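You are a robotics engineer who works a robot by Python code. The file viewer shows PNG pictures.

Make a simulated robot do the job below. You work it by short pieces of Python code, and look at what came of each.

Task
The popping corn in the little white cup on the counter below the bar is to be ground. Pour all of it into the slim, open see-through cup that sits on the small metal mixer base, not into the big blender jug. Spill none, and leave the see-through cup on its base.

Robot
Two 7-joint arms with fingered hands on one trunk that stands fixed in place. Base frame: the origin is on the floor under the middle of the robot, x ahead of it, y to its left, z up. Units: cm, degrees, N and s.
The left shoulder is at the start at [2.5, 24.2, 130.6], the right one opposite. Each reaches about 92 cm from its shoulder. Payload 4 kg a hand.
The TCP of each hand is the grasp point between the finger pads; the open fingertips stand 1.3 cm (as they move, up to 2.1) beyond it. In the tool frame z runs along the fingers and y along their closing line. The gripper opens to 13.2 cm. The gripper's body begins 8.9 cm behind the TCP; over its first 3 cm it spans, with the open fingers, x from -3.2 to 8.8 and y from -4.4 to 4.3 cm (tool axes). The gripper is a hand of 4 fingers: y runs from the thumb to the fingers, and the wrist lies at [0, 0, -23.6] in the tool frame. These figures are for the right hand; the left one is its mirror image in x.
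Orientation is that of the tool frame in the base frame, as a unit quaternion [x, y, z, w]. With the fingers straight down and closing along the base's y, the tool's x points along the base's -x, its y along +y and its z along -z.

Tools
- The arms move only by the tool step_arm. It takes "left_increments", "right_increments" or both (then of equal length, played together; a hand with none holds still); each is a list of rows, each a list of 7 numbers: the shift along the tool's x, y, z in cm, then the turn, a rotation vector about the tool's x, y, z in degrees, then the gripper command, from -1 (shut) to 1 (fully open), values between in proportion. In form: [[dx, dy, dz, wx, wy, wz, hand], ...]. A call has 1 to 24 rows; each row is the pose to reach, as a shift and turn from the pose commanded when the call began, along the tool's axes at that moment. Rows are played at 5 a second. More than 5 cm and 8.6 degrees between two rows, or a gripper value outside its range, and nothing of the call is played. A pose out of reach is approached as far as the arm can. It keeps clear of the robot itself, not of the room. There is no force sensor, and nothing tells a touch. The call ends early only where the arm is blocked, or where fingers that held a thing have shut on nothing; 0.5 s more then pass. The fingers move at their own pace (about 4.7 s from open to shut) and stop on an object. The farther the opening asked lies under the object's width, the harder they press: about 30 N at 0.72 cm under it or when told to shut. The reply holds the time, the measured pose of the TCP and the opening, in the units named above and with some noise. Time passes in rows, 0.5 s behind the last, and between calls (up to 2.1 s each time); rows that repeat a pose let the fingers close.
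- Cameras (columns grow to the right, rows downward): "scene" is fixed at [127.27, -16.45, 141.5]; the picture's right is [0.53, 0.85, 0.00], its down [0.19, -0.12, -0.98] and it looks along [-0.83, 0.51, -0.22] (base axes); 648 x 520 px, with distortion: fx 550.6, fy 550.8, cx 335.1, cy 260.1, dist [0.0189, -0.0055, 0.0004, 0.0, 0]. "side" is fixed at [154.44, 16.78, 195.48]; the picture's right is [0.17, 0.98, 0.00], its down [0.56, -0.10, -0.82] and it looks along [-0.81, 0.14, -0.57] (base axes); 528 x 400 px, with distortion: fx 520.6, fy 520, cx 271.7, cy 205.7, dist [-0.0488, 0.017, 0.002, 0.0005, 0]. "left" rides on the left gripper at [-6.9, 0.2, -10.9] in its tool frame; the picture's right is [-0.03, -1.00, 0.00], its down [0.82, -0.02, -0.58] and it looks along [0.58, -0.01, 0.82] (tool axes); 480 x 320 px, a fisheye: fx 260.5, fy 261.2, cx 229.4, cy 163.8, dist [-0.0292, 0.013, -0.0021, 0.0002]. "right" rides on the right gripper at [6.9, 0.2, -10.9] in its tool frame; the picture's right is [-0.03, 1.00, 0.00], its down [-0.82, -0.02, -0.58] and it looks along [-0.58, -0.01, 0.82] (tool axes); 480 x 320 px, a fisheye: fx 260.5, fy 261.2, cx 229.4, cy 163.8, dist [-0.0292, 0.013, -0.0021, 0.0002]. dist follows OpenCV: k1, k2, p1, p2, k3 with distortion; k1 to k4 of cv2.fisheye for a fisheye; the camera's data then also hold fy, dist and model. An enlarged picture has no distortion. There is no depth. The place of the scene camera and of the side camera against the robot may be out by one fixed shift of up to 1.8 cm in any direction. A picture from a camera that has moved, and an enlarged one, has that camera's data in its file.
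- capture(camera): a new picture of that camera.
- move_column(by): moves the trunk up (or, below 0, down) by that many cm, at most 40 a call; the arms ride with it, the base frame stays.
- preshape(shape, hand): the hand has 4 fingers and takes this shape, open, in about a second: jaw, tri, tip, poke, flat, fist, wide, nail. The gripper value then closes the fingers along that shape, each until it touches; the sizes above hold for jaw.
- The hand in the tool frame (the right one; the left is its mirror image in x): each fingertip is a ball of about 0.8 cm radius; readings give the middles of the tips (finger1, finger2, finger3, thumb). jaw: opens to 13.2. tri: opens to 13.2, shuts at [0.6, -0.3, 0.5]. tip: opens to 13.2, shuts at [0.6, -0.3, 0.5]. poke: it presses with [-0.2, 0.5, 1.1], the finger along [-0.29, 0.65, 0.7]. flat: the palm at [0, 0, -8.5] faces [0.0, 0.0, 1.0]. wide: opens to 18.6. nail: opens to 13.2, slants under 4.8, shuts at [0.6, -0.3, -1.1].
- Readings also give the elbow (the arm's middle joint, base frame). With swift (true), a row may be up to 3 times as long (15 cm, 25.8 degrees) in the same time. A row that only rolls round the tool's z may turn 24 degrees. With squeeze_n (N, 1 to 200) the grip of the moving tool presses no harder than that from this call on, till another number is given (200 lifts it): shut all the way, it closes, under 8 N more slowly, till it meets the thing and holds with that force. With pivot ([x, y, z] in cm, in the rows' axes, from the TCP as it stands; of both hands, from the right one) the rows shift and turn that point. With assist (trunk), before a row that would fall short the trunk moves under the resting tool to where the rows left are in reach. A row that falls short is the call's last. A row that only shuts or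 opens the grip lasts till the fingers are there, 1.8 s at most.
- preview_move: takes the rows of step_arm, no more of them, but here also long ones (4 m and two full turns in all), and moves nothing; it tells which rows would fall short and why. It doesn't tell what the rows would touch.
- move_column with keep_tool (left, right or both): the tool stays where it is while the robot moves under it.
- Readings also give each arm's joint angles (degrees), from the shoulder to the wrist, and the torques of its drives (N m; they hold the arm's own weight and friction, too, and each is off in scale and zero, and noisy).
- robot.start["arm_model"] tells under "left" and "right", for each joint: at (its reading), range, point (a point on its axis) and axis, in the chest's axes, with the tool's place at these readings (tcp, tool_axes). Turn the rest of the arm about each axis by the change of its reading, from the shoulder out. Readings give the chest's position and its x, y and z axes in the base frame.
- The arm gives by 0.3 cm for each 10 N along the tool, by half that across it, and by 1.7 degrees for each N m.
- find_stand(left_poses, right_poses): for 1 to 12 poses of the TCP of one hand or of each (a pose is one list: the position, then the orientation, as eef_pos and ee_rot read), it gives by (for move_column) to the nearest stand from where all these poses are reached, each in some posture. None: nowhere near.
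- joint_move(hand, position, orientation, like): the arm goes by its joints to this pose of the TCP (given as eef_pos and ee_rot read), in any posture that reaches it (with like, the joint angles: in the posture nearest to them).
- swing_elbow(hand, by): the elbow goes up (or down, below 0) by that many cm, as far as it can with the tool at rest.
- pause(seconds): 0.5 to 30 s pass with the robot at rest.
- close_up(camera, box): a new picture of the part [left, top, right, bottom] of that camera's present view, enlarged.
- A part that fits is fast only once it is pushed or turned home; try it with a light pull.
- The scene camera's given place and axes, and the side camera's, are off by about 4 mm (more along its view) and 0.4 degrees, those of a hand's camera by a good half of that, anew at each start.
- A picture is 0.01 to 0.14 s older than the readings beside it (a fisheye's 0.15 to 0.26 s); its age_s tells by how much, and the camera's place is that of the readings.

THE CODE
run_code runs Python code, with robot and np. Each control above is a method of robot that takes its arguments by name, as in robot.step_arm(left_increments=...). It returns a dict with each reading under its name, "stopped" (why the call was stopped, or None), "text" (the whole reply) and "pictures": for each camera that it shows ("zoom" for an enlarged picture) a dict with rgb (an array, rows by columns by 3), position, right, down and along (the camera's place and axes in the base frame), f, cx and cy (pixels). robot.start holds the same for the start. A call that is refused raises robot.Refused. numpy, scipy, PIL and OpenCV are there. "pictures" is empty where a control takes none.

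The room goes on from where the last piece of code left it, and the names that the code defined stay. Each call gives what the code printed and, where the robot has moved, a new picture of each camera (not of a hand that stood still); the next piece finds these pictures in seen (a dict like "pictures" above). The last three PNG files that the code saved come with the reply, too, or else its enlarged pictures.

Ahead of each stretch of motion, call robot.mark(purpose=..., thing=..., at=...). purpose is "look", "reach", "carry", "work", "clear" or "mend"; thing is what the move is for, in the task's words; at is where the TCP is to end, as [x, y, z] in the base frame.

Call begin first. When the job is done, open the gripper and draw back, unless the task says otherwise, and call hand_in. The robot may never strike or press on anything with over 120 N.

Request:
begin()

```text
The code runs in /workdir/runs/start0.
time: 0.0
left_eef_pos: [35.42, 37.9, 143.06]
left_ee_rot: [0.001, 1.0, -0.001, 0.0]
left_width: 13.17
left_shape: jaw
left_fingertips: [[-1.83, 7.29, 0.53], [1.8, 7.43, 0.47], [1.77, -7.36, 0.55], [-1.76, -7.43, 0.44]]
left_joint angles: [0.4, 136.4, 25.4, 94.3, -40.2, 103.3, -68.3]
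left_joint torques: [8.28, 9.1, 5.12, -4.83, 0.03, 0.01, -0.08]
left_elbow: [5.75, 47.82, 157.39]
right_eef_pos: [32.61, 2.08, 149.92]
right_ee_rot: [-0.001, 1.0, -0.001, -0.001]
right_width: 13.18
right_shape: jaw
right_fingertips: [[1.82, 7.4, 0.5], [-1.75, 7.41, 0.51], [-1.8, -7.33, 0.5], [1.79, -7.41, 0.52]]
right_joint angles: [154.0, 6.8, -102.6, 71.9, -29.1, 106.1, 157.1]
right_joint torques: [11.18, 2.63, 4.31, -5.88, 0.18, 0.17, -0.08]
right_elbow: [19.24, -25.4, 161.8]
trunk travel left (down, up): [-53.2, 22.3]
chest position: [0.48, 0.04, 130.49]
chest axes: [[0.9998, -0.0002, -0.0191], [0.0002, 1.0, 0.0], [0.0191, 0.0, 0.9998]]
at 0 s; pictures: scene, right, left, side
```

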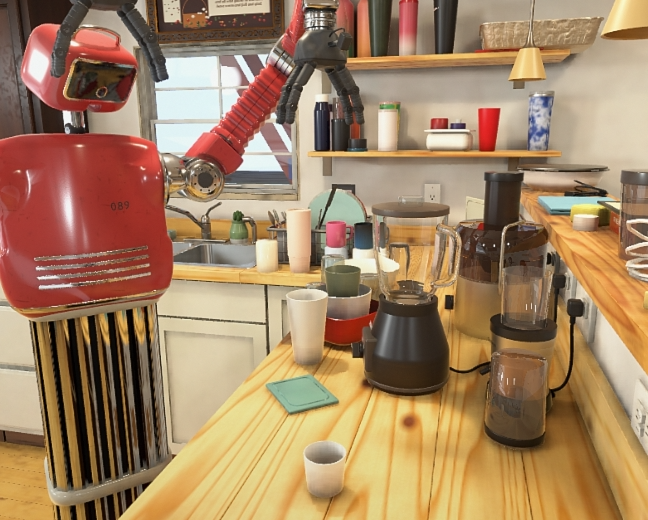

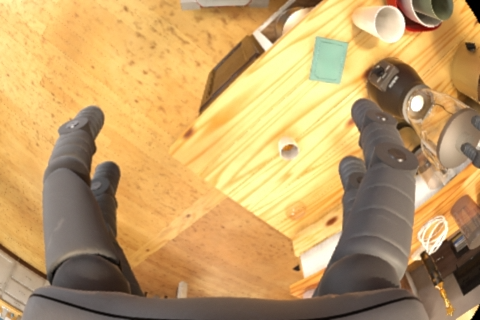

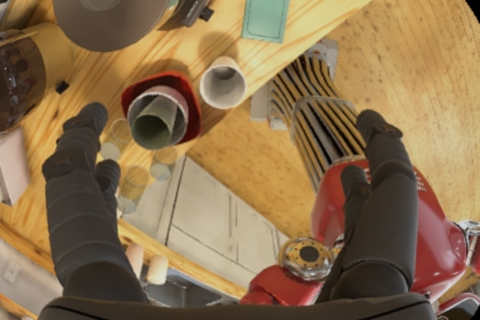

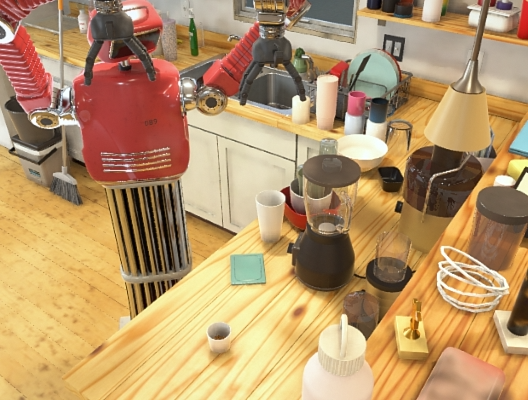

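```python
import cv2
from PIL import Image
S=robot.start
print(S.keys())
for k,v in S['pictures'].items():
    print(k,{a:b for a,b in v.items() if a!='rgb'})
print(S['arm_model'])
z1=robot.close_up(camera='scene',box=[440,200,620,460])
z2=robot.close_up(camera='side',box=[330,215,440,345])
z3=robot.close_up(camera='scene',box=[280,420,370,510])
for z in (z1,z2,z3):
    v=z['pictures']['zoom'];print(v['rgb'].shape,{a:b for a,b in v.items() if a!='rgb'})
```

```text
dict_keys(['stopped', 'text', 'time', 'left_eef_pos', 'left_ee_rot', 'left_width', 'left_shape', 'left_fingertips', 'left_joint angles', 'left_joint torques', 'left_elbow', 'right_eef_pos', 'right_ee_rot', 'right_width', 'right_shape', 'right_fingertips', 'right_joint angles', 'right_joint torques', 'right_elbow', 'trunk travel left (down, up)', 'chest position', 'chest axes', 'pictures', 'arm_model'])
scene {'position': array([127.27, -16.45, 141.5 ]), 'right': array([0.5267, 0.85  , 0.    ]), 'down': array([ 0.1856, -0.115 , -0.9759]), 'along': array([-0.8295,  0.514 , -0.2184]), 'f': 550.6, 'cx': 335.1, 'cy': 260.1, 'fy': 550.8, 'dist': array([ 0.0189, -0.0055,  0.0004,  0.    ,  0.    ]), 'model': 'radial', 'age_s': 0.074}
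right {'position': array([ 25.73,   2.43, 160.71]), 'right': array([2.570e-02, 9.997e-01, 5.000e-04]), 'down': array([ 0.8165, -0.0212,  0.577 ]), 'along': array([ 0.5768, -0.0144, -0.8167]), 'f': 260.5, 'cx': 229.4, 'cy': 163.8, 'fy': 261.2, 'dist': array([-0.0292,  0.013 , -0.0021,  0.0002]), 'model': 'fisheye', 'age_s': 0.152}
left {'position': array([ 42.24,  38.02, 154.1 ]), 'right': array([ 0.0238, -0.9997,  0.0021]), 'down': array([-0.816 , -0.0181,  0.5777]), 'along': array([-0.5775, -0.0155, -0.8163]), 'f': 260.5, 'cx': 229.4, 'cy': 163.8, 'fy': 261.2, 'dist': array([-0.0292,  0.013 , -0.0021,  0.0002]), 'model': 'fisheye', 'age_s': 0.178}
side {'position': array([154.44,  16.78, 195.48]), 'right': array([0.1738, 0.9848, 0.    ]), 'down': array([ 0.5635, -0.0994, -0.8201]), 'along': array([-0.8076,  0.1425, -0.5722]), 'f': 520.6, 'cx': 271.7, 'cy': 205.7, 'fy': 520.0, 'dist': array([-0.0488,  0.017 ,  0.002 ,  0.0005,  0.    ]), 'model': 'radial', 'age_s': 0.076}
{'left': {'at': [0.38, 136.35, 25.39, 94.31, -40.2, 103.26, -68.27], 'range': [[-66.0, 170.0], [-23.0, 147.0], [-147.0, 147.0], [2.0, 144.0], [-164.0, 164.0], [-115.0, 115.0], [-172.0, 172.0]], 'point': [[1.93, 17.04, 0.15], [1.93, 24.23, 0.15], [1.87, 31.55, 7.83], [4.52, 47.68, 26.67], [14.11, 45.96, 31.55], [34.06, 37.94, 37.04], [34.17, 37.94, 31.54]], 'axis': [[0.0, -1.0, 0.0], [1.0, 0.0, 0.0072], [0.0052, -0.6902, -0.7236], [0.4333, 0.6537, -0.6204], [-0.8991, 0.3613, -0.2473], [0.3713, 0.9285, 0.0065], [-0.0195, 0.0008, 0.9998]], 'slides': [False, False, False, False, False, False, False], 'tcp': [34.52, 37.92, 13.41], 'tool_axes': [[-0.9998, 0.0011, -0.0195], [0.0011, 1.0, -0.0008], [0.0195, -0.0008, -0.9998]]}, 'right': {'at': [154.02, 6.78, -102.56, 71.92, -29.06, 106.11, 157.11], 'range': [[-66.0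, 170.0], [-23.0, 147.0], [-147.0, 147.0], [2.0, 144.0], [-164.0, 164.0], [-115.0, 115.0], [-172.0, 172.0]], 'point': [[1.93, -17.05, 0.15], [1.93, -24.25, 0.15], [6.54, -25.5, 9.62], [18.05, -25.43, 31.75], [22.94, -17.46, 37.33], [31.12, 2.17, 43.67], [31.23, 2.18, 38.17]], 'axis': [[0.0, -1.0, 0.0], [0.8992, 0.0, -0.4376], [0.4346, -0.1181, 0.8929], [-0.8664, 0.2158, 0.4503], [0.3686, 0.8847, 0.2852], [-0.9209, 0.3893, -0.0174], [0.0192, 0.0007, -0.9998]], 'slides': [False, False, False, False, False, False, False], 'tcp': [31.58, 2.19, 20.03], 'tool_axes': [[-0.9998, 0.0004, -0.0192], [0.0004, 1.0, 0.0007], [0.0192, 0.0007, -0.9998]]}}
(520, 648, 3) {'position': array([127.27, -16.45, 141.5 ]), 'right': array([0.5267, 0.85  , 0.    ]), 'down': array([ 0.1856, -0.115 , -0.9759]), 'along': array([-0.8295,  0.514 , -0.2184]), 'f': 1104.2, 'cx': -22.6, 'cy': 120.2, 'age_s': 0.074}
(399, 528, 3) {'position': array([154.44,  16.78, 195.48]), 'right': array([0.1738, 0.9848, 0.    ]), 'down': array([ 0.5635, -0.0994, -0.8201]), 'along': array([-0.8076,  0.1425, -0.5722]), 'f': 1586.3, 'cx': -83.2, 'cy': -28.3, 'age_s': 0.076}
(520, 648, 3) {'position': array([127.27, -16.45, 141.5 ]), 'right': array([0.5267, 0.85  , 0.    ]), 'down': array([ 0.1856, -0.115 , -0.9759]), 'along': array([-0.8295,  0.514 , -0.2184]), 'f': 3204.3, 'cx': 382.4, 'cy': -928.2, 'age_s': 0.074}
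at 0 s; pictures: 002_zoom.png, 003_zoom.png, 004_zoom.png
```

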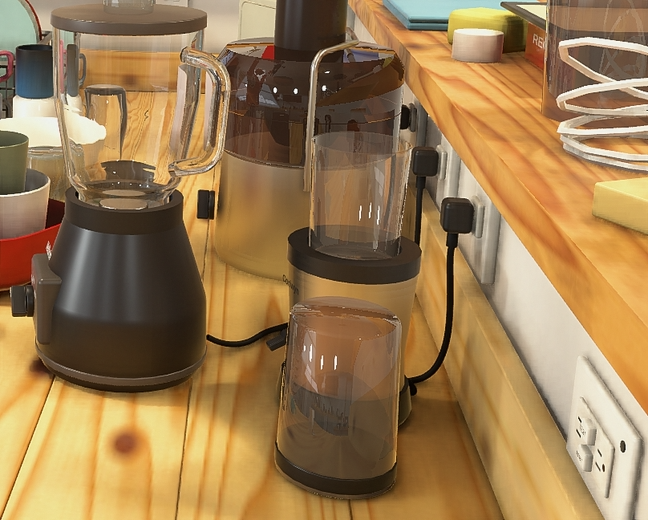

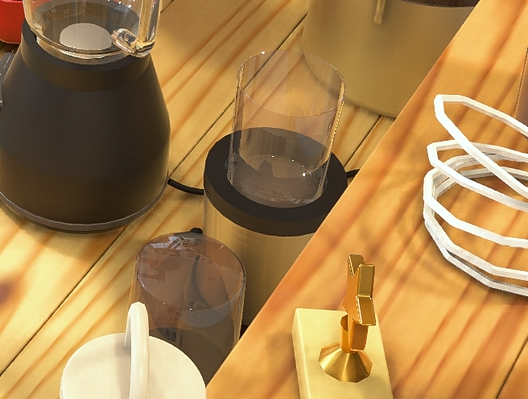

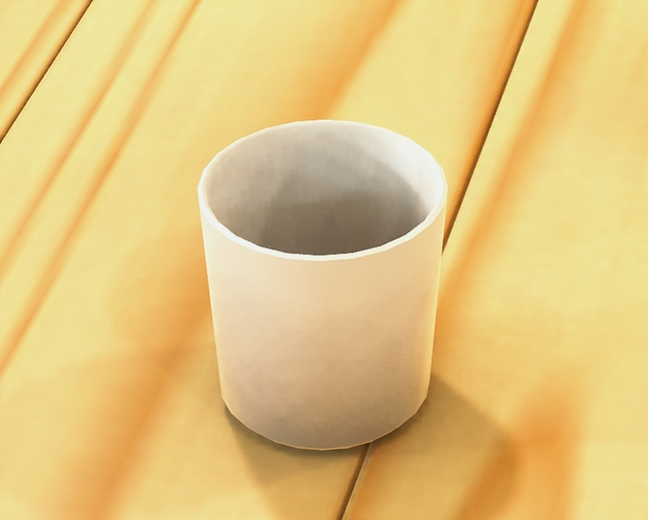

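```python
Z={}
def zoom(name,cam,box):
    z=robot.close_up(camera=cam,box=box)['pictures']['zoom'];Z[name]=z
    print(name,z['rgb'].shape,{a:b for a,b in z.items() if a!='rgb'})
    return z
Z['sc_t']=z1['pictures']['zoom'];Z['si_t']=z2['pictures']['zoom'];Z['sc_c']=z3['pictures']['zoom']
zoom('si_c','side',[190,310,250,365])
zoom('r_c','right',[258,125,318,175])
zoom('sc_t2','scene',[475,245,575,345])
```

```text
si_c (399, 528, 3) {'position': array([154.44,  16.78, 195.48]), 'right': array([0.1738, 0.9848, 0.    ]), 'down': array([ 0.5635, -0.0994, -0.8201]), 'along': array([-0.8076,  0.1425, -0.5722]), 'f': 3736.5, 'cx': 636.4, 'cy': -750.0, 'age_s': 0.076}
r_c (480, 480, 3) {'position': array([ 25.73,   2.43, 160.71]), 'right': array([2.570e-02, 9.997e-01, 5.000e-04]), 'down': array([ 0.8165, -0.0212,  0.577 ]), 'along': array([ 0.5768, -0.0144, -0.8167]), 'f': 1790.6, 'cx': -179.5, 'cy': 339.4, 'age_s': 0.152}
sc_t2 (520, 648, 3) {'position': array([127.27, -16.45, 141.5 ]), 'right': array([0.5267, 0.85  , 0.    ]), 'down': array([ 0.1856, -0.115 , -0.9759]), 'along': array([-0.8295,  0.514 , -0.2184]), 'f': 2869.3, 'cx': -662.9, 'cy': 78.4, 'age_s': 0.074}
at 0 s; pictures: 005_zoom.png, 006_zoom.png, 007_zoom.png
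```

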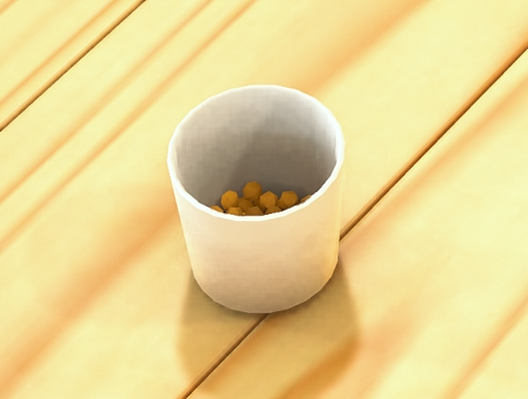

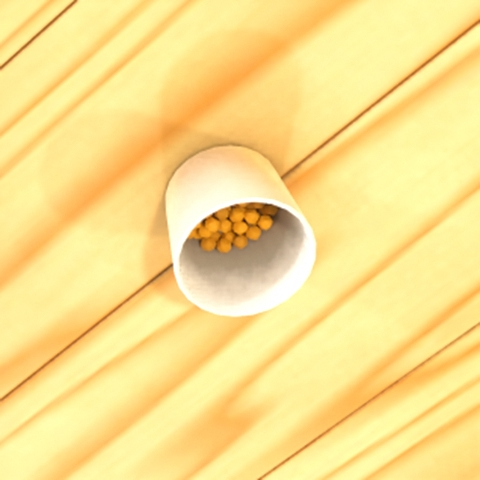

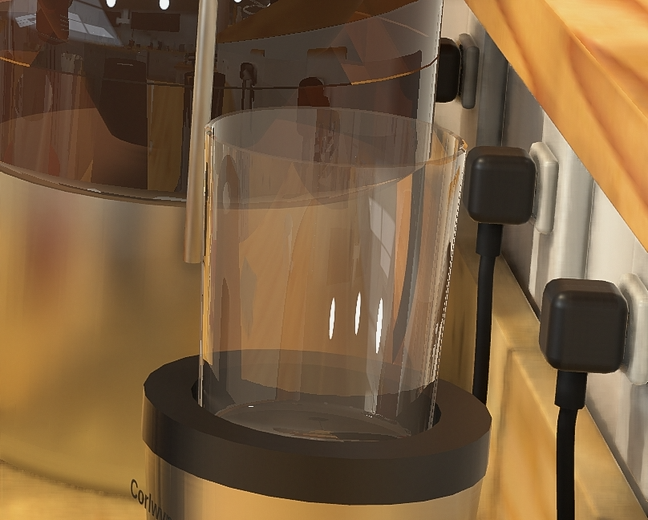

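```python
from scipy.spatial.transform import Rotation as Rot
from scipy.optimize import least_squares
np.set_printoptions(precision=2,suppress=True)
def ray(c,u,v):
    K=np.array([[c['f'],0,c['cx']],[0,c.get('fy',c['f']),c['cy']],[0,0,1.]])
    p=np.array([[[u,v]]],float)
    if 'dist' in c:
        if c['model']=='fisheye': x,y=cv2.fisheye.undistortPoints(p,K,np.array(c['dist']))[0,0]
        else: x,y=cv2.undistortPoints(p,K,np.array(c['dist']))[0,0]
    else: x,y=(u-c['cx'])/c['f'],(v-c['cy'])/c['f']
    d=x*np.array(c['right'])+y*np.array(c['down'])+np.array(c['along'])
    return np.array(c['position']),d/np.linalg.norm(d)
def proj(c,P):
    P=np.atleast_2d(P)-c['position']
    Q=np.stack([P@c['right'],P@c['down'],P@c['along']],1)
    K=np.array([[c['f'],0,c['cx']],[0,c.get('fy',c['f']),c['cy']],[0,0,1.]])
    if 'dist' in c:
        if c['model']=='fisheye': return cv2.fisheye.projectPoints(Q[None],np.zeros(3),np.zeros(3),K,np.array(c['dist']))[0][0]
        return cv2.projectPoints(Q,np.zeros(3),np.zeros(3),K,np.array(c['dist']))[0][:,0]
    return Q[:,:2]/Q[:,2:]*c['f']+[c['cx'],c['cy']]
def tri(*obs):
    A=np.zeros((3,3));b=np.zeros(3);rs=[ray(*o) for o in obs]
    for o,d in rs:
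        M=np.eye(3)-np.outer(d,d);A+=M;b+=M@o
    P=np.linalg.solve(A,b)
    return P,[round(float(np.linalg.norm(np.cross(P-o,d))),2) for o,d in rs]
def onz(c,u,v,z):
    o,d=ray(c,u,v);return o+d*(z-o[2])/d[2]
print('cup rim',tri((Z['sc_c'],322.5,189),(Z['si_c'],256,152),(Z['r_c'],245,257)))
print('cup rim',tri((Z['sc_c'],322.5,189),(Z['si_c'],256,152)))
print('cup rim',tri((Z['sc_c'],322.5,189),(Z['r_c'],245,257)))
print('target rim',tri((Z['sc_t2'],336,137),(Z['si_t'],291,85)))
zoom('r_t','right',[380,130,470,220])
zoom('si_t2','side',[365,222,425,292])
zoom('r_all','right',[250,0,480,260])
```

```text
cup rim (array([66.67, 19.22, 97.62]), [0.24, 0.19, 0.12])
cup rim (array([67.29, 19.06, 98.18]), [0.06, 0.06])
cup rim (array([66.56, 19.29, 97.69]), [0.15, 0.15])
target rim (array([ 65.29,  61.75, 118.32]), [0.22, 0.22])
r_t (480, 480, 3) {'position': array([ 25.73,   2.43, 160.71]), 'right': array([0.03, 1.  , 0.  ]), 'down': array([ 0.82, -0.02,  0.58]), 'along': array([ 0.58, -0.01, -0.82]), 'f': 643.0, 'cx': -424.6, 'cy': 196.7, 'age_s': 0.152}
si_t2 (399, 528, 3) {'position': array([154.44,  16.78, 195.48]), 'right': array([0.17, 0.98, 0.  ]), 'down': array([ 0.56, -0.1 , -0.82]), 'along': array([-0.81,  0.14, -0.57]), 'f': 2951.1, 'cx': -437.3, 'cy': -92.3, 'age_s': 0.076}
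r_all (480, 480, 3) {'position': array([ 25.73,   2.43, 160.71]), 'right': array([0.03, 1.  , 0.  ]), 'down': array([ 0.82, -0.02,  0.58]), 'along': array([ 0.58, -0.01, -0.82]), 'f': 173.4, 'cx': 107.8, 'cy': 371.7, 'age_s': 0.152}
at 0 s; pictures: 008_zoom.png, 009_zoom.png, 010_zoom.png
```

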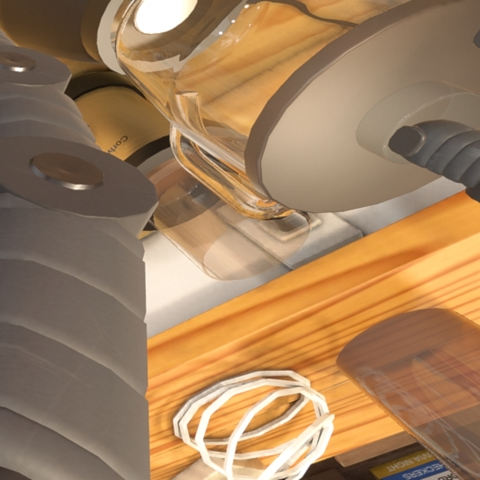

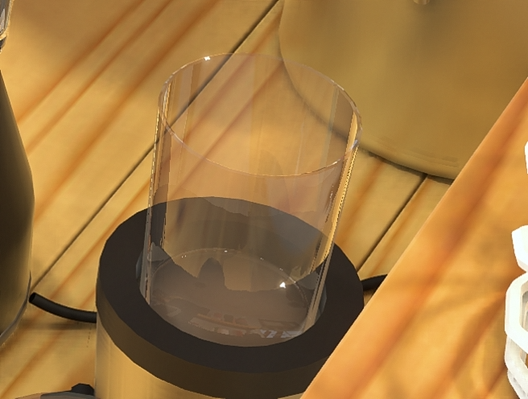

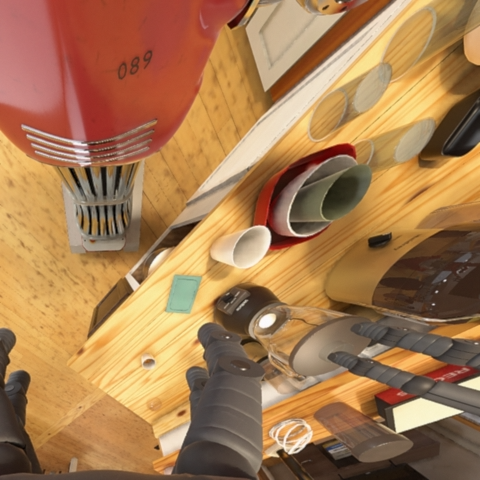

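```python
P0=S['pictures']
def fitcirc(obs,x0):
    def res(x):
        r=[]
        for c,pts in obs:
            th=np.linspace(0,2*np.pi,1441)
            C=np.stack([x[0]+x[3]*np.cos(th),x[1]+x[3]*np.sin(th),x[2]+0*th],1)
            uv=proj(c,C)
            sc=np.linalg.norm(x[:3]-c['position'])/c['f']
            cont=uv.astype(np.float32).reshape(-1,1,2)
            for p in pts:
                r.append(cv2.pointPolygonTest(cont,(float(p[0]),float(p[1])),True)*sc)
        return np.array(r)
    s=least_squares(res,x0,diff_step=1e-3)
    return s.x,np.abs(s.fun).max()
cup_sc=(Z['sc_c'],[(197,190),(447,190),(322,120),(322,260),(230,143),(411,143),(240,244),(400,245)])
cup_si=(Z['si_c'],[(167,156),(345,150),(257,85),(250,222),(195,107),(321,106),(188,200),(320,199)])
cup_r=(Z['r_c'],[(173,265),(316,254),(255,198),(238,317),(200,218),(299,210),(194,304),(294,294)])
print('cup sc+si',fitcirc([cup_sc,cup_si],[67,19,98,3]))
print('cup all',fitcirc([cup_sc,cup_si,cup_r],[67,19,98,3]))
t_sc=(Z['sc_t2'],[(205,128),(467,146),(300,107),(360,168),(240,112),(420,123),(260,155),(430,163)])
t_si=(Z['si_t2'],[(159,102),(362,130),(240,53),(280,175),(207,58),(320,75),(190,146),(340,161)])
print('target',fitcirc([t_sc,t_si],[65,62,118,4]))
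# mat corners
sc,si=P0['scene'],P0['side']
print('mat',tri((sc,266,385),(si,231,255)),tri((sc,266,385),(si,231,255),(P0['right'],316,37)))
print('mat',tri((sc,311,375),(si,263,254)),tri((sc,311,375),(si,263,254),(P0['right'],348,43)))
print('mat',tri((sc,338,402),(si,265,282)),tri((sc,338,402),(si,265,282),(P0['right'],340,84)))
print('mat',tri((sc,290,413),(si,232,284)),tri((sc,290,413),(si,232,284),(P0['right'],309,80)))
print('blender lid',tri((sc,411,209),(si,332,170)))
print('inverted top',tri((Z['sc_t'],345,318),(Z['si_t'],190,270)))
print('tall white cup',tri((sc,307,295),(si,270,198)))
print('juicer top',tri((sc,504,174),(si,456,140)))
print('lamp bottom',tri((sc,527,79),(si,457,136)))
zoom('sc_up','scene',[400,0,648,260])
zoom('si_r','side',[300,0,528,220])
zoom('si_r2','side',[280,190,528,400])
```

```text
cup sc+si (array([67.36, 19.05, 98.26,  3.  ]), np.float64(0.13323029474834439))
cup all (array([66.69, 19.21, 97.69,  3.01]), np.float64(0.2851371599697596))
target (array([ 65.14,  61.88, 118.37,   4.13]), np.float64(0.27999861778056345))
mat (array([33.4 , 25.57, 93.1 ]), [0.08, 0.08]) (array([33.58, 25.33, 93.16]), [0.15, 0.28, 0.4])
mat (array([34.93, 35.08, 93.48]), [0.18, 0.18]) (array([34.38, 35.04, 93.02]), [0.39, 0.27, 0.49])
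mat (array([47.16, 33.8 , 93.26]), [0.03, 0.03]) (array([46.71, 33.85, 92.87]), [0.26, 0.0, 0.26])
mat (array([45.99, 24.45, 93.04]), [0.07, 0.07]) (array([45.98, 24.28, 92.98]), [0.18, 0.22, 0.36])
blender lid (array([ 45.87,  51.25, 127.9 ]), [0.21, 0.21])
inverted top (array([ 72.  ,  52.75, 106.42]), [0.07, 0.07])
tall white cup (array([ 26.93,  38.69, 108.12]), [0.11, 0.11])
juicer top (array([ 39.62,  85.87, 131.83]), [2.18, 2.18])
lamp bottom (array([ 62.74,  68.19, 148.6 ]), [5.44, 5.44])
sc_up (520, 648, 3) {'position': array([127.27, -16.45, 141.5 ]), 'right': array([0.53, 0.85, 0.  ]), 'down': array([ 0.19, -0.12, -0.98]), 'along': array([-0.83,  0.51, -0.22]), 'f': 1104.6, 'cx': -22.9, 'cy': 519.7, 'age_s': 0.074}
si_r (399, 528, 3) {'position': array([154.44,  16.78, 195.48]), 'right': array([0.17, 0.98, 0.  ]), 'down': array([ 0.56, -0.1 , -0.82]), 'along': array([-0.81,  0.14, -0.57]), 'f': 925.6, 'cx': 28.9, 'cy': 373.7, 'age_s': 0.076}
si_r2 (399, 528, 3) {'position': array([154.44,  16.78, 195.48]), 'right': array([0.17, 0.98, 0.  ]), 'down': array([ 0.56, -0.1 , -0.82]), 'along': array([-0.81,  0.14, -0.57]), 'f': 975.0, 'cx': 12.7, 'cy': 30.2, 'age_s': 0.076}
at 0 s; pictures: 011_zoom.png, 012_zoom.png, 013_zoom.png
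```

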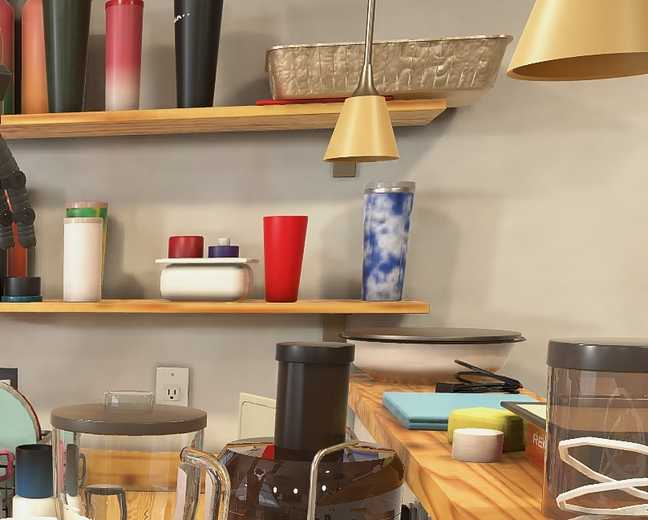

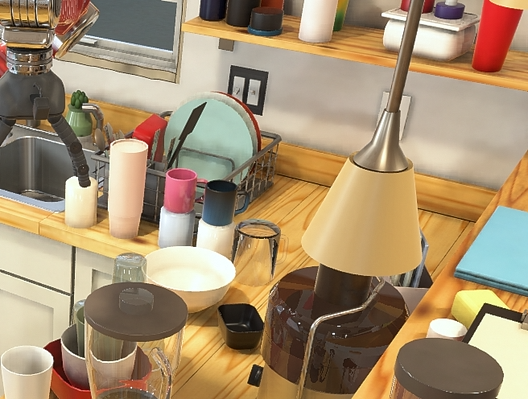

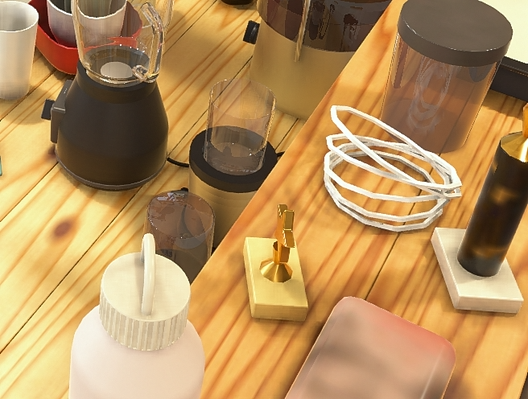

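```python
zoom('sc_bar','scene',[500,170,648,400])
zoom('sc_lh','scene',[260,0,390,140])
zoom('si_h','side',[60,0,330,130])
```

```text
sc_bar (520, 648, 3) {'position': array([127.27, -16.45, 141.5 ]), 'right': array([0.53, 0.85, 0.  ]), 'down': array([ 0.19, -0.12, -0.98]), 'along': array([-0.83,  0.51, -0.22]), 'f': 1248.2, 'cx': -110.1, 'cy': 203.7, 'age_s': 0.074}
sc_lh (520, 648, 3) {'position': array([127.27, -16.45, 141.5 ]), 'right': array([0.53, 0.85, 0.  ]), 'down': array([ 0.19, -0.12, -0.98]), 'along': array([-0.83,  0.51, -0.22]), 'f': 2055.6, 'cx': 361.4, 'cy': 967.2, 'age_s': 0.074}
si_h (399, 528, 3) {'position': array([154.44,  16.78, 195.48]), 'right': array([0.17, 0.98, 0.  ]), 'down': array([ 0.56, -0.1 , -0.82]), 'along': array([-0.81,  0.14, -0.57]), 'f': 1002.9, 'cx': 414.7, 'cy': 408.7, 'age_s': 0.076}
at 0 s; pictures: 014_zoom.png, 015_zoom.png, 016_zoom.png
```

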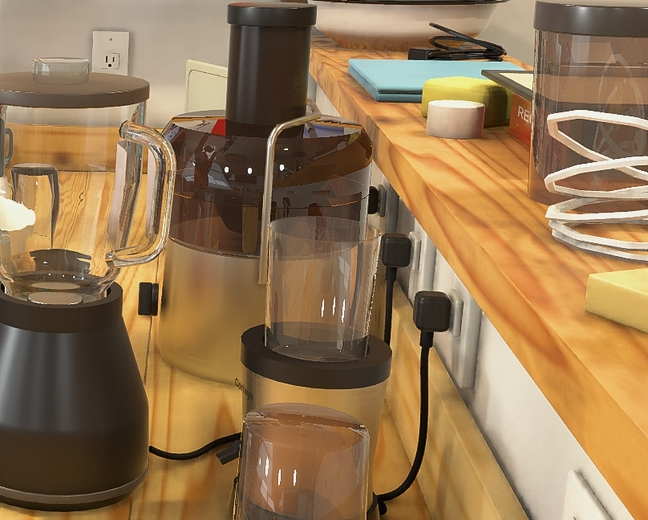

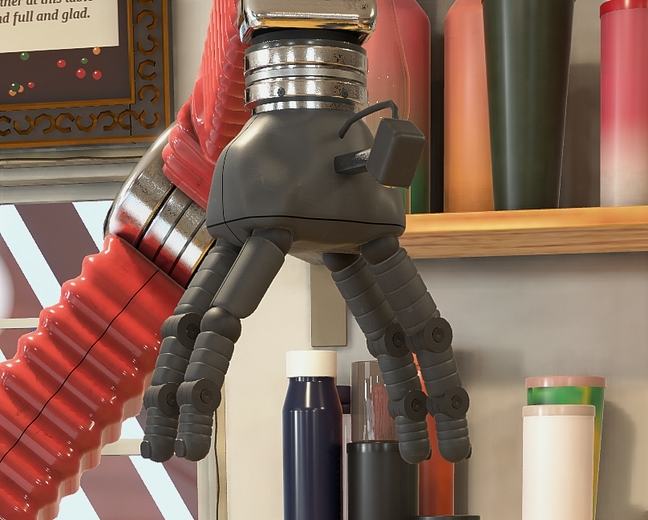

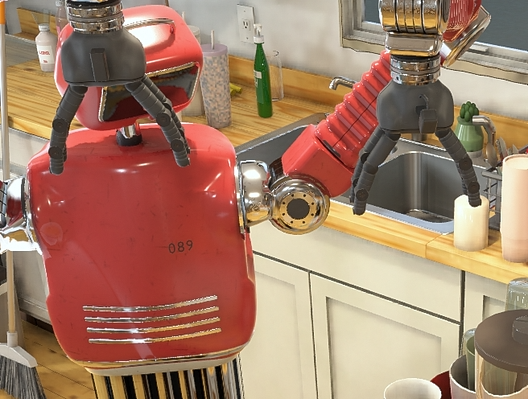

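```python
def tipsW(r,h):
    return np.array(r[h+'_eef_pos'])+Rot.from_quat(r[h+'_ee_rot']).apply(r[h+'_fingertips'])
print(proj(Z['sc_lh'],tipsW(S,'left')))
print(proj(Z['si_h'],tipsW(S,'left')),proj(Z['si_h'],tipsW(S,'right')))
def plane(c,p,q):
    o,a=ray(c,*p);_,b=ray(c,*q);n=np.cross(a,b);n/=np.linalg.norm(n);return n,n@o
def hit(c,u,v,pl):
    o,d=ray(c,u,v);return o+d*(pl[1]-pl[0]@o)/(pl[0]@d)
pl=plane(Z['si_r2'],(392,2),(192,283))
print('bar top edge',hit(Z['sc_bar'],375,120,pl),hit(Z['sc_bar'],648,447,pl))
print('bar low edge(ray hit)',hit(Z['sc_bar'],380,165,pl),hit(Z['sc_bar'],622,518,pl))
print('tealight',tri((Z['sc_bar'],455,104),(Z['si_r'],446,325)))
print('jar lid',tri((sc,650,172),(si,504,203)))
print('lamp',tri((Z['sc_up'],610,66),(Z['si_r'],362,243)))
print('blender handle top',tri((Z['sc_bar'],160,142),(Z['si_r'],170,360)))
for z in (92.5,93):
    print(z,'cup bottom front',onz(Z['sc_c'],325,450,z),onz(Z['si_c'],262,313,z),onz(Z['r_c'],220,146,z))
    print('edge',onz(sc,120,519,z),onz(sc,290,337,z),onz(si,63,377,z),onz(si,250,222,z))
```

```text
[[457.95 487.11]
 [421.6  486.53]
 [171.75 486.02]
 [203.39 483.02]]
[[473.86 211.09]
 [468.86 199.42]
 [357.21 207.75]
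 [360.13 218.18]] [[184.9  158.95]
 [184.73 169.68]
 [ 59.48 177.67]
 [ 62.05 166.77]]
bar top edge [ 39.99 100.25 120.55] [102.18  36.97 119.84]
bar low edge(ray hit) [ 47.99  90.94 117.77] [102.13  35.73 116.88]
tealight (array([ 51.78,  96.75, 123.97]), [0.05, 0.05])
jar lid (array([ 75.28,  79.33, 135.1 ]), [0.83, 0.83])
lamp (array([ 82.03,  61.79, 155.24]), [0.17, 0.17])
blender handle top (array([ 54.53,  54.07, 124.49]), [0.1, 0.1])
92.5 cup bottom front [68.98 18.05 92.5 ] [69.46 18.77 92.5 ] [64.09 18.8  92.5 ]
edge [58.4  -6.97 92.5 ] [10.25 42.75 92.5 ] [ 70.27 -18.56  92.5 ] [17.14 33.72 92.5 ]
93 cup bottom front [69.58 17.7  93.  ] [69.87 18.76 93.  ] [63.81 18.68 93.  ]
edge [59.1  -7.06 93.  ] [11.45 42.15 93.  ] [ 70.67 -18.39  93.  ] [17.8  33.63 93.  ]
at 0 s; pictures: none, as the robot has not moved
```

```python
def overlay(c,pts,col=(0,255,0),r=2,img=None):
    im=np.ascontiguousarray(c['rgb'].copy()) if img is None else img
    for u,v in proj(c,pts):
        if abs(u)<5000 and abs(v)<5000: cv2.circle(im,(int(round(u)),int(round(v))),r,col,-1)
    return im
zoom('si_lh','side',[230,55,320,120]);zoom('si_rh','side',[75,35,165,100]);zoom('sc_rh','scene',[40,10,180,100])
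zoom('l_mat','left',[190,0,310,115]);zoom('r_mat','right',[300,25,360,90]);zoom('sc_mat','scene',[255,355,350,430]);zoom('si_mat','side',[215,240,285,295])
def tile(ims,fn):
    h=max(i.shape[0] for i in ims)
    Image.fromarray(np.hstack([np.pad(i,((0,h-i.shape[0]),(0,0),(0,0))) for i in ims])).save(fn)
tile([overlay(Z['si_lh'],tipsW(S,'left')),overlay(Z['si_rh'],tipsW(S,'right'))],'a.png')
tile([overlay(Z['sc_rh'],tipsW(S,'right')),Z['sc_mat']['rgb']],'b.png')
tile([Z['l_mat']['rgb'],Z['r_mat']['rgb'],Z['si_mat']['rgb']],'c.png')
```

```text
si_lh (399, 528, 3) {'position': array([154.44,  16.78, 195.48]), 'right': array([0.17, 0.98, 0.  ]), 'down': array([ 0.56, -0.1 , -0.82]), 'along': array([-0.81,  0.14, -0.57]), 'f': 3039.0, 'cx': 244.7, 'cy': 893.6, 'age_s': 0.076}
si_rh (399, 528, 3) {'position': array([154.44,  16.78, 195.48]), 'right': array([0.17, 0.98, 0.  ]), 'down': array([ 0.56, -0.1 , -0.82]), 'along': array([-0.81,  0.14, -0.57]), 'f': 2982.6, 'cx': 1142.2, 'cy': 1001.3, 'age_s': 0.076}
sc_rh (520, 648, 3) {'position': array([127.27, -16.45, 141.5 ]), 'right': array([0.53, 0.85, 0.  ]), 'down': array([ 0.19, -0.12, -0.98]), 'along': array([-0.83,  0.51, -0.22]), 'f': 2567.7, 'cx': 1368.1, 'cy': 1211.3, 'age_s': 0.074}
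l_mat (480, 480, 3) {'position': array([ 42.24,  38.02, 154.1 ]), 'right': array([ 0.02, -1.  ,  0.  ]), 'down': array([-0.82, -0.02,  0.58]), 'along': array([-0.58, -0.02, -0.82]), 'f': 831.7, 'cx': 156.9, 'cy': 637.5, 'age_s': 0.178}
r_mat (480, 480, 3) {'position': array([ 25.73,   2.43, 160.71]), 'right': array([0.03, 1.  , 0.  ]), 'down': array([ 0.82, -0.02,  0.58]), 'along': array([ 0.58, -0.01, -0.82]), 'f': 1318.1, 'cx': -362.2, 'cy': 874.4, 'age_s': 0.152}
sc_mat (520, 648, 3) {'position': array([127.27, -16.45, 141.5 ]), 'right': array([0.53, 0.85, 0.  ]), 'down': array([ 0.19, -0.12, -0.98]), 'along': array([-0.83,  0.51, -0.22]), 'f': 3758.6, 'cx': 546.2, 'cy': -642.2, 'age_s': 0.074}
si_mat (399, 528, 3) {'position': array([154.44,  16.78, 195.48]), 'right': array([0.17, 0.98, 0.  ]), 'down': array([ 0.56, -0.1 , -0.82]), 'along': array([-0.81,  0.14, -0.57]), 'f': 3765.5, 'cx': 421.4, 'cy': -248.3, 'age_s': 0.076}
at 0 s; pictures: a.png, b.png, c.png
```

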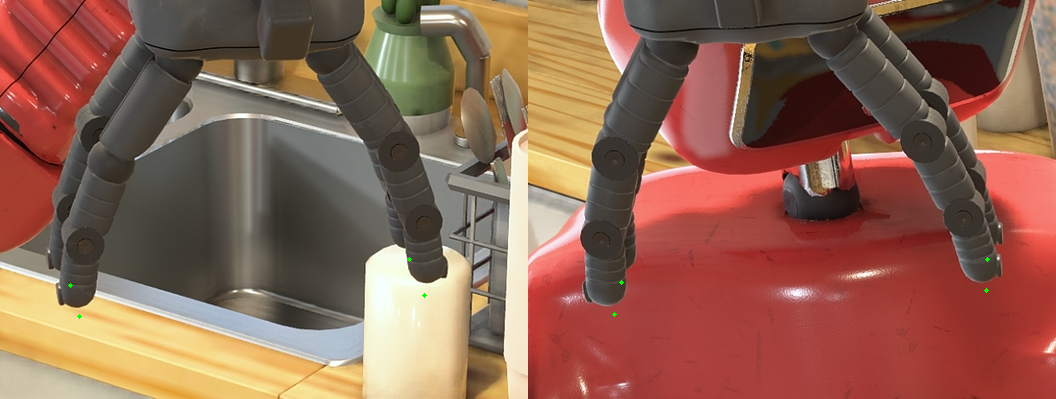

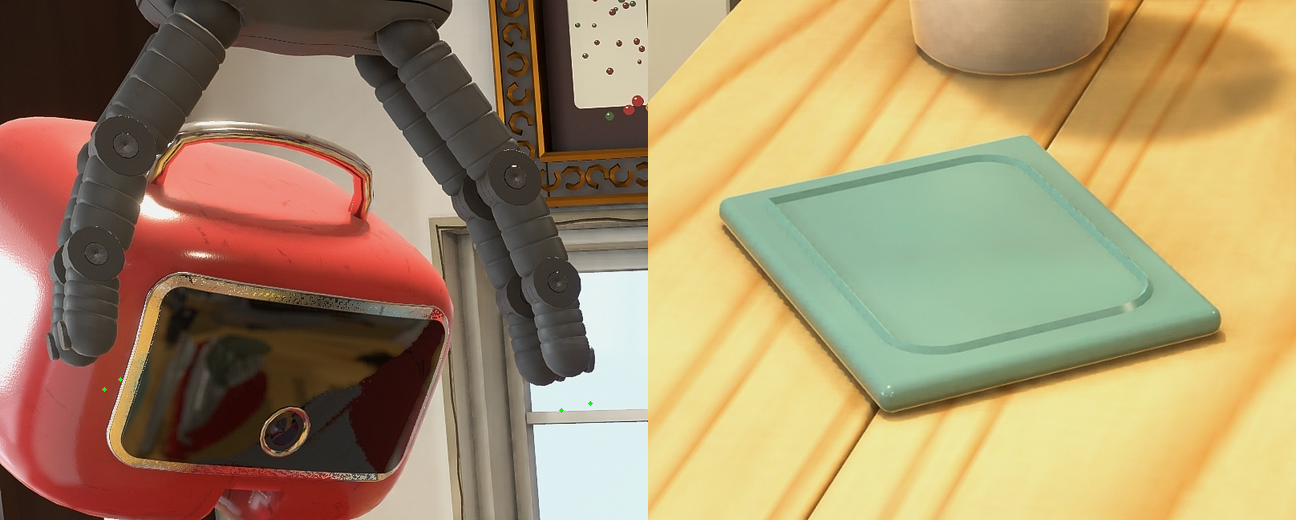

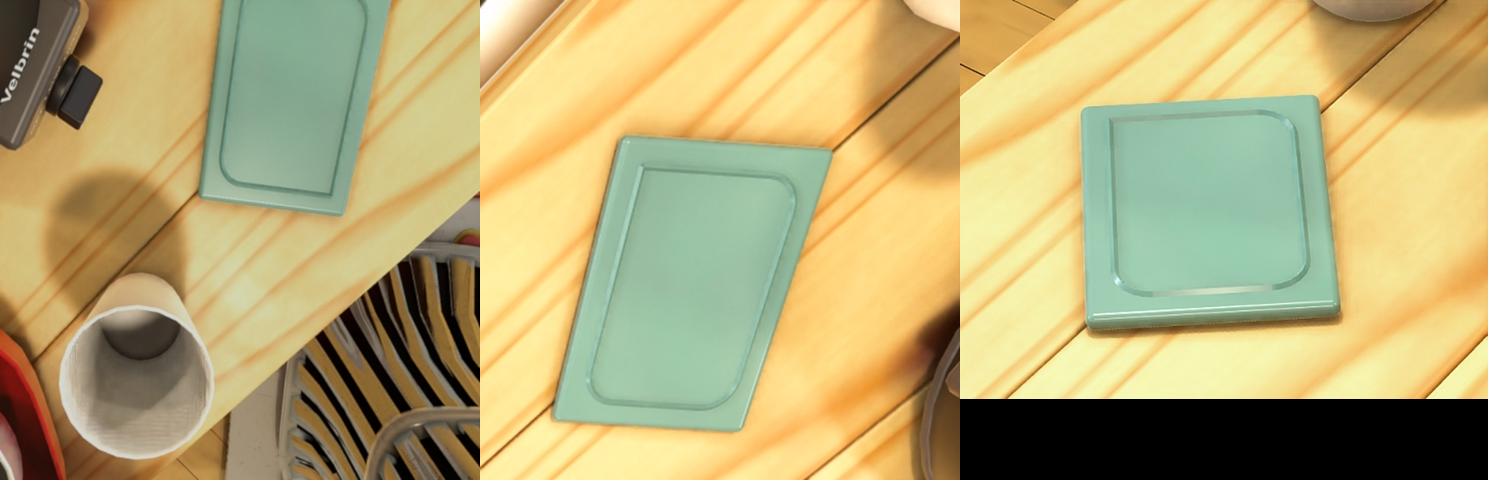

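```python
TL,TR=tipsW(S,'left'),tipsW(S,'right')
camof=lambda n:{'sc':0,'si':1,'r':2,'l':3}[n.split('_')[0]]
Z['sc_0']=sc;Z['si_0']=si;Z['r_0']=P0['right'];Z['l_0']=P0['left']
known=[('sc_lh',TL[0],(455,447)),('sc_lh',TL[1],(415,448)),('sc_lh',TL[2],(160,447)),('sc_lh',TL[3],(194,446)),
('si_lh',TL[0],(427,265)),('si_lh',TL[3],(78,289)),('si_rh',TR[1],(979-528,263)),('si_rh',TR[2],(605-528,287)),
('sc_rh',TR[1],(567,355)),('sc_rh',TR[0],(538,364)),('sc_rh',TR[2],(91,336))]
shared={'m0':[('sc_mat',(766-648,198)),('si_mat',(1109-960,118)),('r_mat',(637-480,165)),('l_mat',(334,197))],
'm1':[('sc_mat',(1027-648,138)),('si_mat',(1315-960,97)),('r_mat',(830-480,152)),('l_mat',(201,195))],
'm2':[('sc_mat',(1217-648,314)),('si_mat',(1337-960,305)),('r_mat',(740-480,429))],
'm3':[('sc_mat',(886-648,394)),('si_mat',(1090-960,317)),('r_mat',(556-480,418))],
'cup':[('sc_c',(322.5,187.5)),('si_c',(256,151.5)),('r_c',(244.5,256.5))],
'tall':[('sc_0',(307,295)),('si_0',(270,198)),('l_mat',(137,381))],
'tgt':[('sc_t2',(335,137)),('si_t2',(260,113))]}
def adj(n,x):
    c=dict(Z[n]);i=camof(n);p=x[3+6*i:9+6*i]
    A=np.stack([c['right'],c['down'],c['along']],1)
    c['position']=c['position']+A@p[:3]+(x[:3] if i<2 else 0)
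    A=A@Rot.from_rotvec(np.radians(p[3:])).as_matrix()
    c['right'],c['down'],c['along']=A.T
    return c
def bundle():
    keys=list(shared)
    x0=np.concatenate([np.zeros(27)]+[tri(*[(Z[n],*p) for n,p in shared[k]])[0] for k in keys])
    def res(x):
        r=list(x[:3]/1.2)
        for i in range(4):
            s=(0.3,0.3) if i<2 else (0.17,0.17)
            r+=list(x[3+6*i:6+6*i]/s[0])+list(x[6+6*i:9+6*i]/s[1])
        def e(n,P,p,s):
            c=adj(n,x);o,d=ray(c,*p);return list(np.cross(P-o,d)/s)
        for n,P,p in known: r+=e(n,P,p,0.15)
        for j,k in enumerate(keys):
            for n,p in shared[k]: r+=e(n,x[27+3*j:30+3*j],p,0.25 if n.endswith('_0') else 0.1)
        return np.array(r)
    s=least_squares(res,x0)
    print('shift',s.x[:3],'\n',s.x[3:27].reshape(4,6),'maxres',np.abs(s.fun).max())
    for j,k in enumerate(keys):print(k,s.x[27+3*j:30+3*j])
    return s.x
X=bundle()
C=lambda n:adj(n,X)
print('cup',fitcirc([(C('sc_c'),cup_sc[1]),(C('si_c'),cup_si[1]),(C('r_c'),cup_r[1])],[67,19,97,3]))
print('target',fitcirc([(C('sc_t2'),t_sc[1]),(C('si_t2'),t_si[1])],[65,62,117,4]))
pl=plane(C('si_r2'),(392,2),(192,283))
print('bar top edge',hit(C('sc_bar'),375,120,pl),hit(C('sc_bar'),648,447,pl))
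print('bottom',fitcirc([(C('sc_c'),[(222,398),(245,428),(285,445),(325,450),(372,441),(410,420),(429,393)]),(C('si_c'),[(192,275),(210,297),(235,310),(265,313),(305,300),(330,278)]),(C('r_c'),[(168,185),(185,160),(220,146),(250,149),(273,168)])],[67,19,91,2.8]))
```

```text
shift [-0.39  0.76 -1.17] 
 [[ 0.04  0.    0.12 -0.35 -0.21  0.5 ]
 [-0.03  0.07 -0.02 -0.1  -0.3   0.07]
 [-0.03  0.01 -0.    0.02 -0.1   0.09]
 [-0.05 -0.05 -0.01  0.07 -0.05 -0.07]] maxres 1.6815527873853497
m0 [34.7  26.16 92.37]
m1 [34.5  34.92 92.03]
m2 [47.05 33.84 92.01]
m3 [46.18 24.23 92.09]
cup [67.04 19.13 96.85]
tall [ 26.73  38.77 106.54]
tgt [ 64.35  62.29 116.34]
cup (array([67.1 , 19.13, 96.89,  2.99]), np.float64(0.14195179874586658))
target (array([ 64.28,  62.33, 116.32,   4.12]), np.float64(0.12863273230194788))
bar top edge [ 41.05  98.45 118.47] [101.84  37.07 118.24]
bottom (array([67.1 , 19.09, 91.66,  2.55]), np.float64(0.11154471854802264))
at 0 s; pictures: none, as the robot has not moved
```

```python
print('lid',fitcirc([(C('sc_up'),[(50,418),(207,418),(128,403),(128,430)]),(C('si_r'),[(84,310),(188,313),(135,283),(136,339)])],[45,51,126,7]))
print('knob',tri((C('sc_up'),128,394),(C('si_r'),135,297)))
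print('handle top',tri((C('sc_bar'),160,142),(C('si_r'),170,360)))
print('inverted top',tri((C('sc_t'),345,318),(C('si_t'),190,270)))
print('juicer wire low',tri((C('sc_bar'),263,283),(C('si_r2'),297,60)))
print('juicer wire bend',tri((C('sc_bar'),274,130),(C('si_r'),315,323)))
print('juicer chute base',tri((C('sc_bar'),266,125),(C('si_r'),342,300)))
print('lamp',tri((C('sc_up'),610,66),(C('si_r'),362,243)))
print('coil top left',tri((C('sc_bar'),549,118),(C('si_r2'),332,108)))
print('trophy corner',tri((C('sc_bar'),587,275),(C('si_r2'),246,238)))
def cyl(x,y,r,z0,z1,n=60):
    th=np.linspace(0,2*np.pi,n)
    return np.vstack([np.stack([x+r*np.cos(th),y+r*np.sin(th),z+0*th],1) for z in (z0,z1)])
pts=np.vstack([cyl(45,51.6,7.3,91.2,126),cyl(44.5,80.5,11,91.2,119),cyl(64.3,62.3,4.1,106,116.3),cyl(67.1,19.1,3,91.2,96.9)])
tile([overlay(C('sc_bar'),pts,r=1),overlay(C('si_r'),pts,r=1)],'a.png')
tile([overlay(C('r_all'),pts,r=1),overlay(C('l_0'),pts,r=1),overlay(C('r_t'),pts,r=1)],'b.png')
print(robot.preview_move(left_increments=[[-10,-10,10,0,30,0,1]]))
```

```text
lid (array([ 45.31,  51.39, 126.22,   7.45]), np.float64(0.32648607339326163))
knob (array([ 45.52,  51.15, 128.37]), [0.04, 0.04])
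handle top (array([ 53.97,  54.34, 122.67]), [0.32, 0.32])
inverted top (array([ 71.43,  52.96, 104.58]), [0.05, 0.05])
juicer wire low (array([ 41.88,  81.42, 103.27]), [0.08, 0.08])
juicer wire bend (array([ 42.84,  80.78, 119.29]), [0.07, 0.07])
juicer chute base (array([ 34.38,  89.38, 117.72]), [0.24, 0.24])
lamp (array([ 81.3 ,  62.49, 153.32]), [0.46, 0.46])
coil top left (array([ 79.62,  65.13, 126.77]), [0.01, 0.01])
trophy corner (array([ 90.43,  52.08, 120.54]), [0.05, 0.05])
{'stopped': None, 'text': 'left hand would fall short: row 1 (row 1: joint 2, 6 at its end (1 is at the shoulder); short by 2.0 cm and 4.0 degrees; another posture of the arm reaches the last pose; with assist the robot looks for a place from which the rows are in reach)\nleft fingertips at the last pose, as now bent (base frame): [[46.6, 35.3, 131.9], [43.5, 35.3, 133.7], [43.5, 20.5, 133.7], [46.6, 20.5, 131.9]]', 'left hand would fall short': 'row 1 (row 1: joint 2, 6 at its end (1 is at the shoulder); short by 2.0 cm and 4.0 degrees; another posture of the arm reaches the last pose; with assist the robot looks for a place from which the rows are in reach)', 'left fingertips at the last pose, as now bent (base frame)': [[46.6, 35.3, 131.9], [43.5, 35.3, 133.7], [43.5, 20.5, 133.7], [46.6, 20.5, 131.9]], 'pictures': {}}
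at 0 s; pictures: scene, side, a.png, b.png
```

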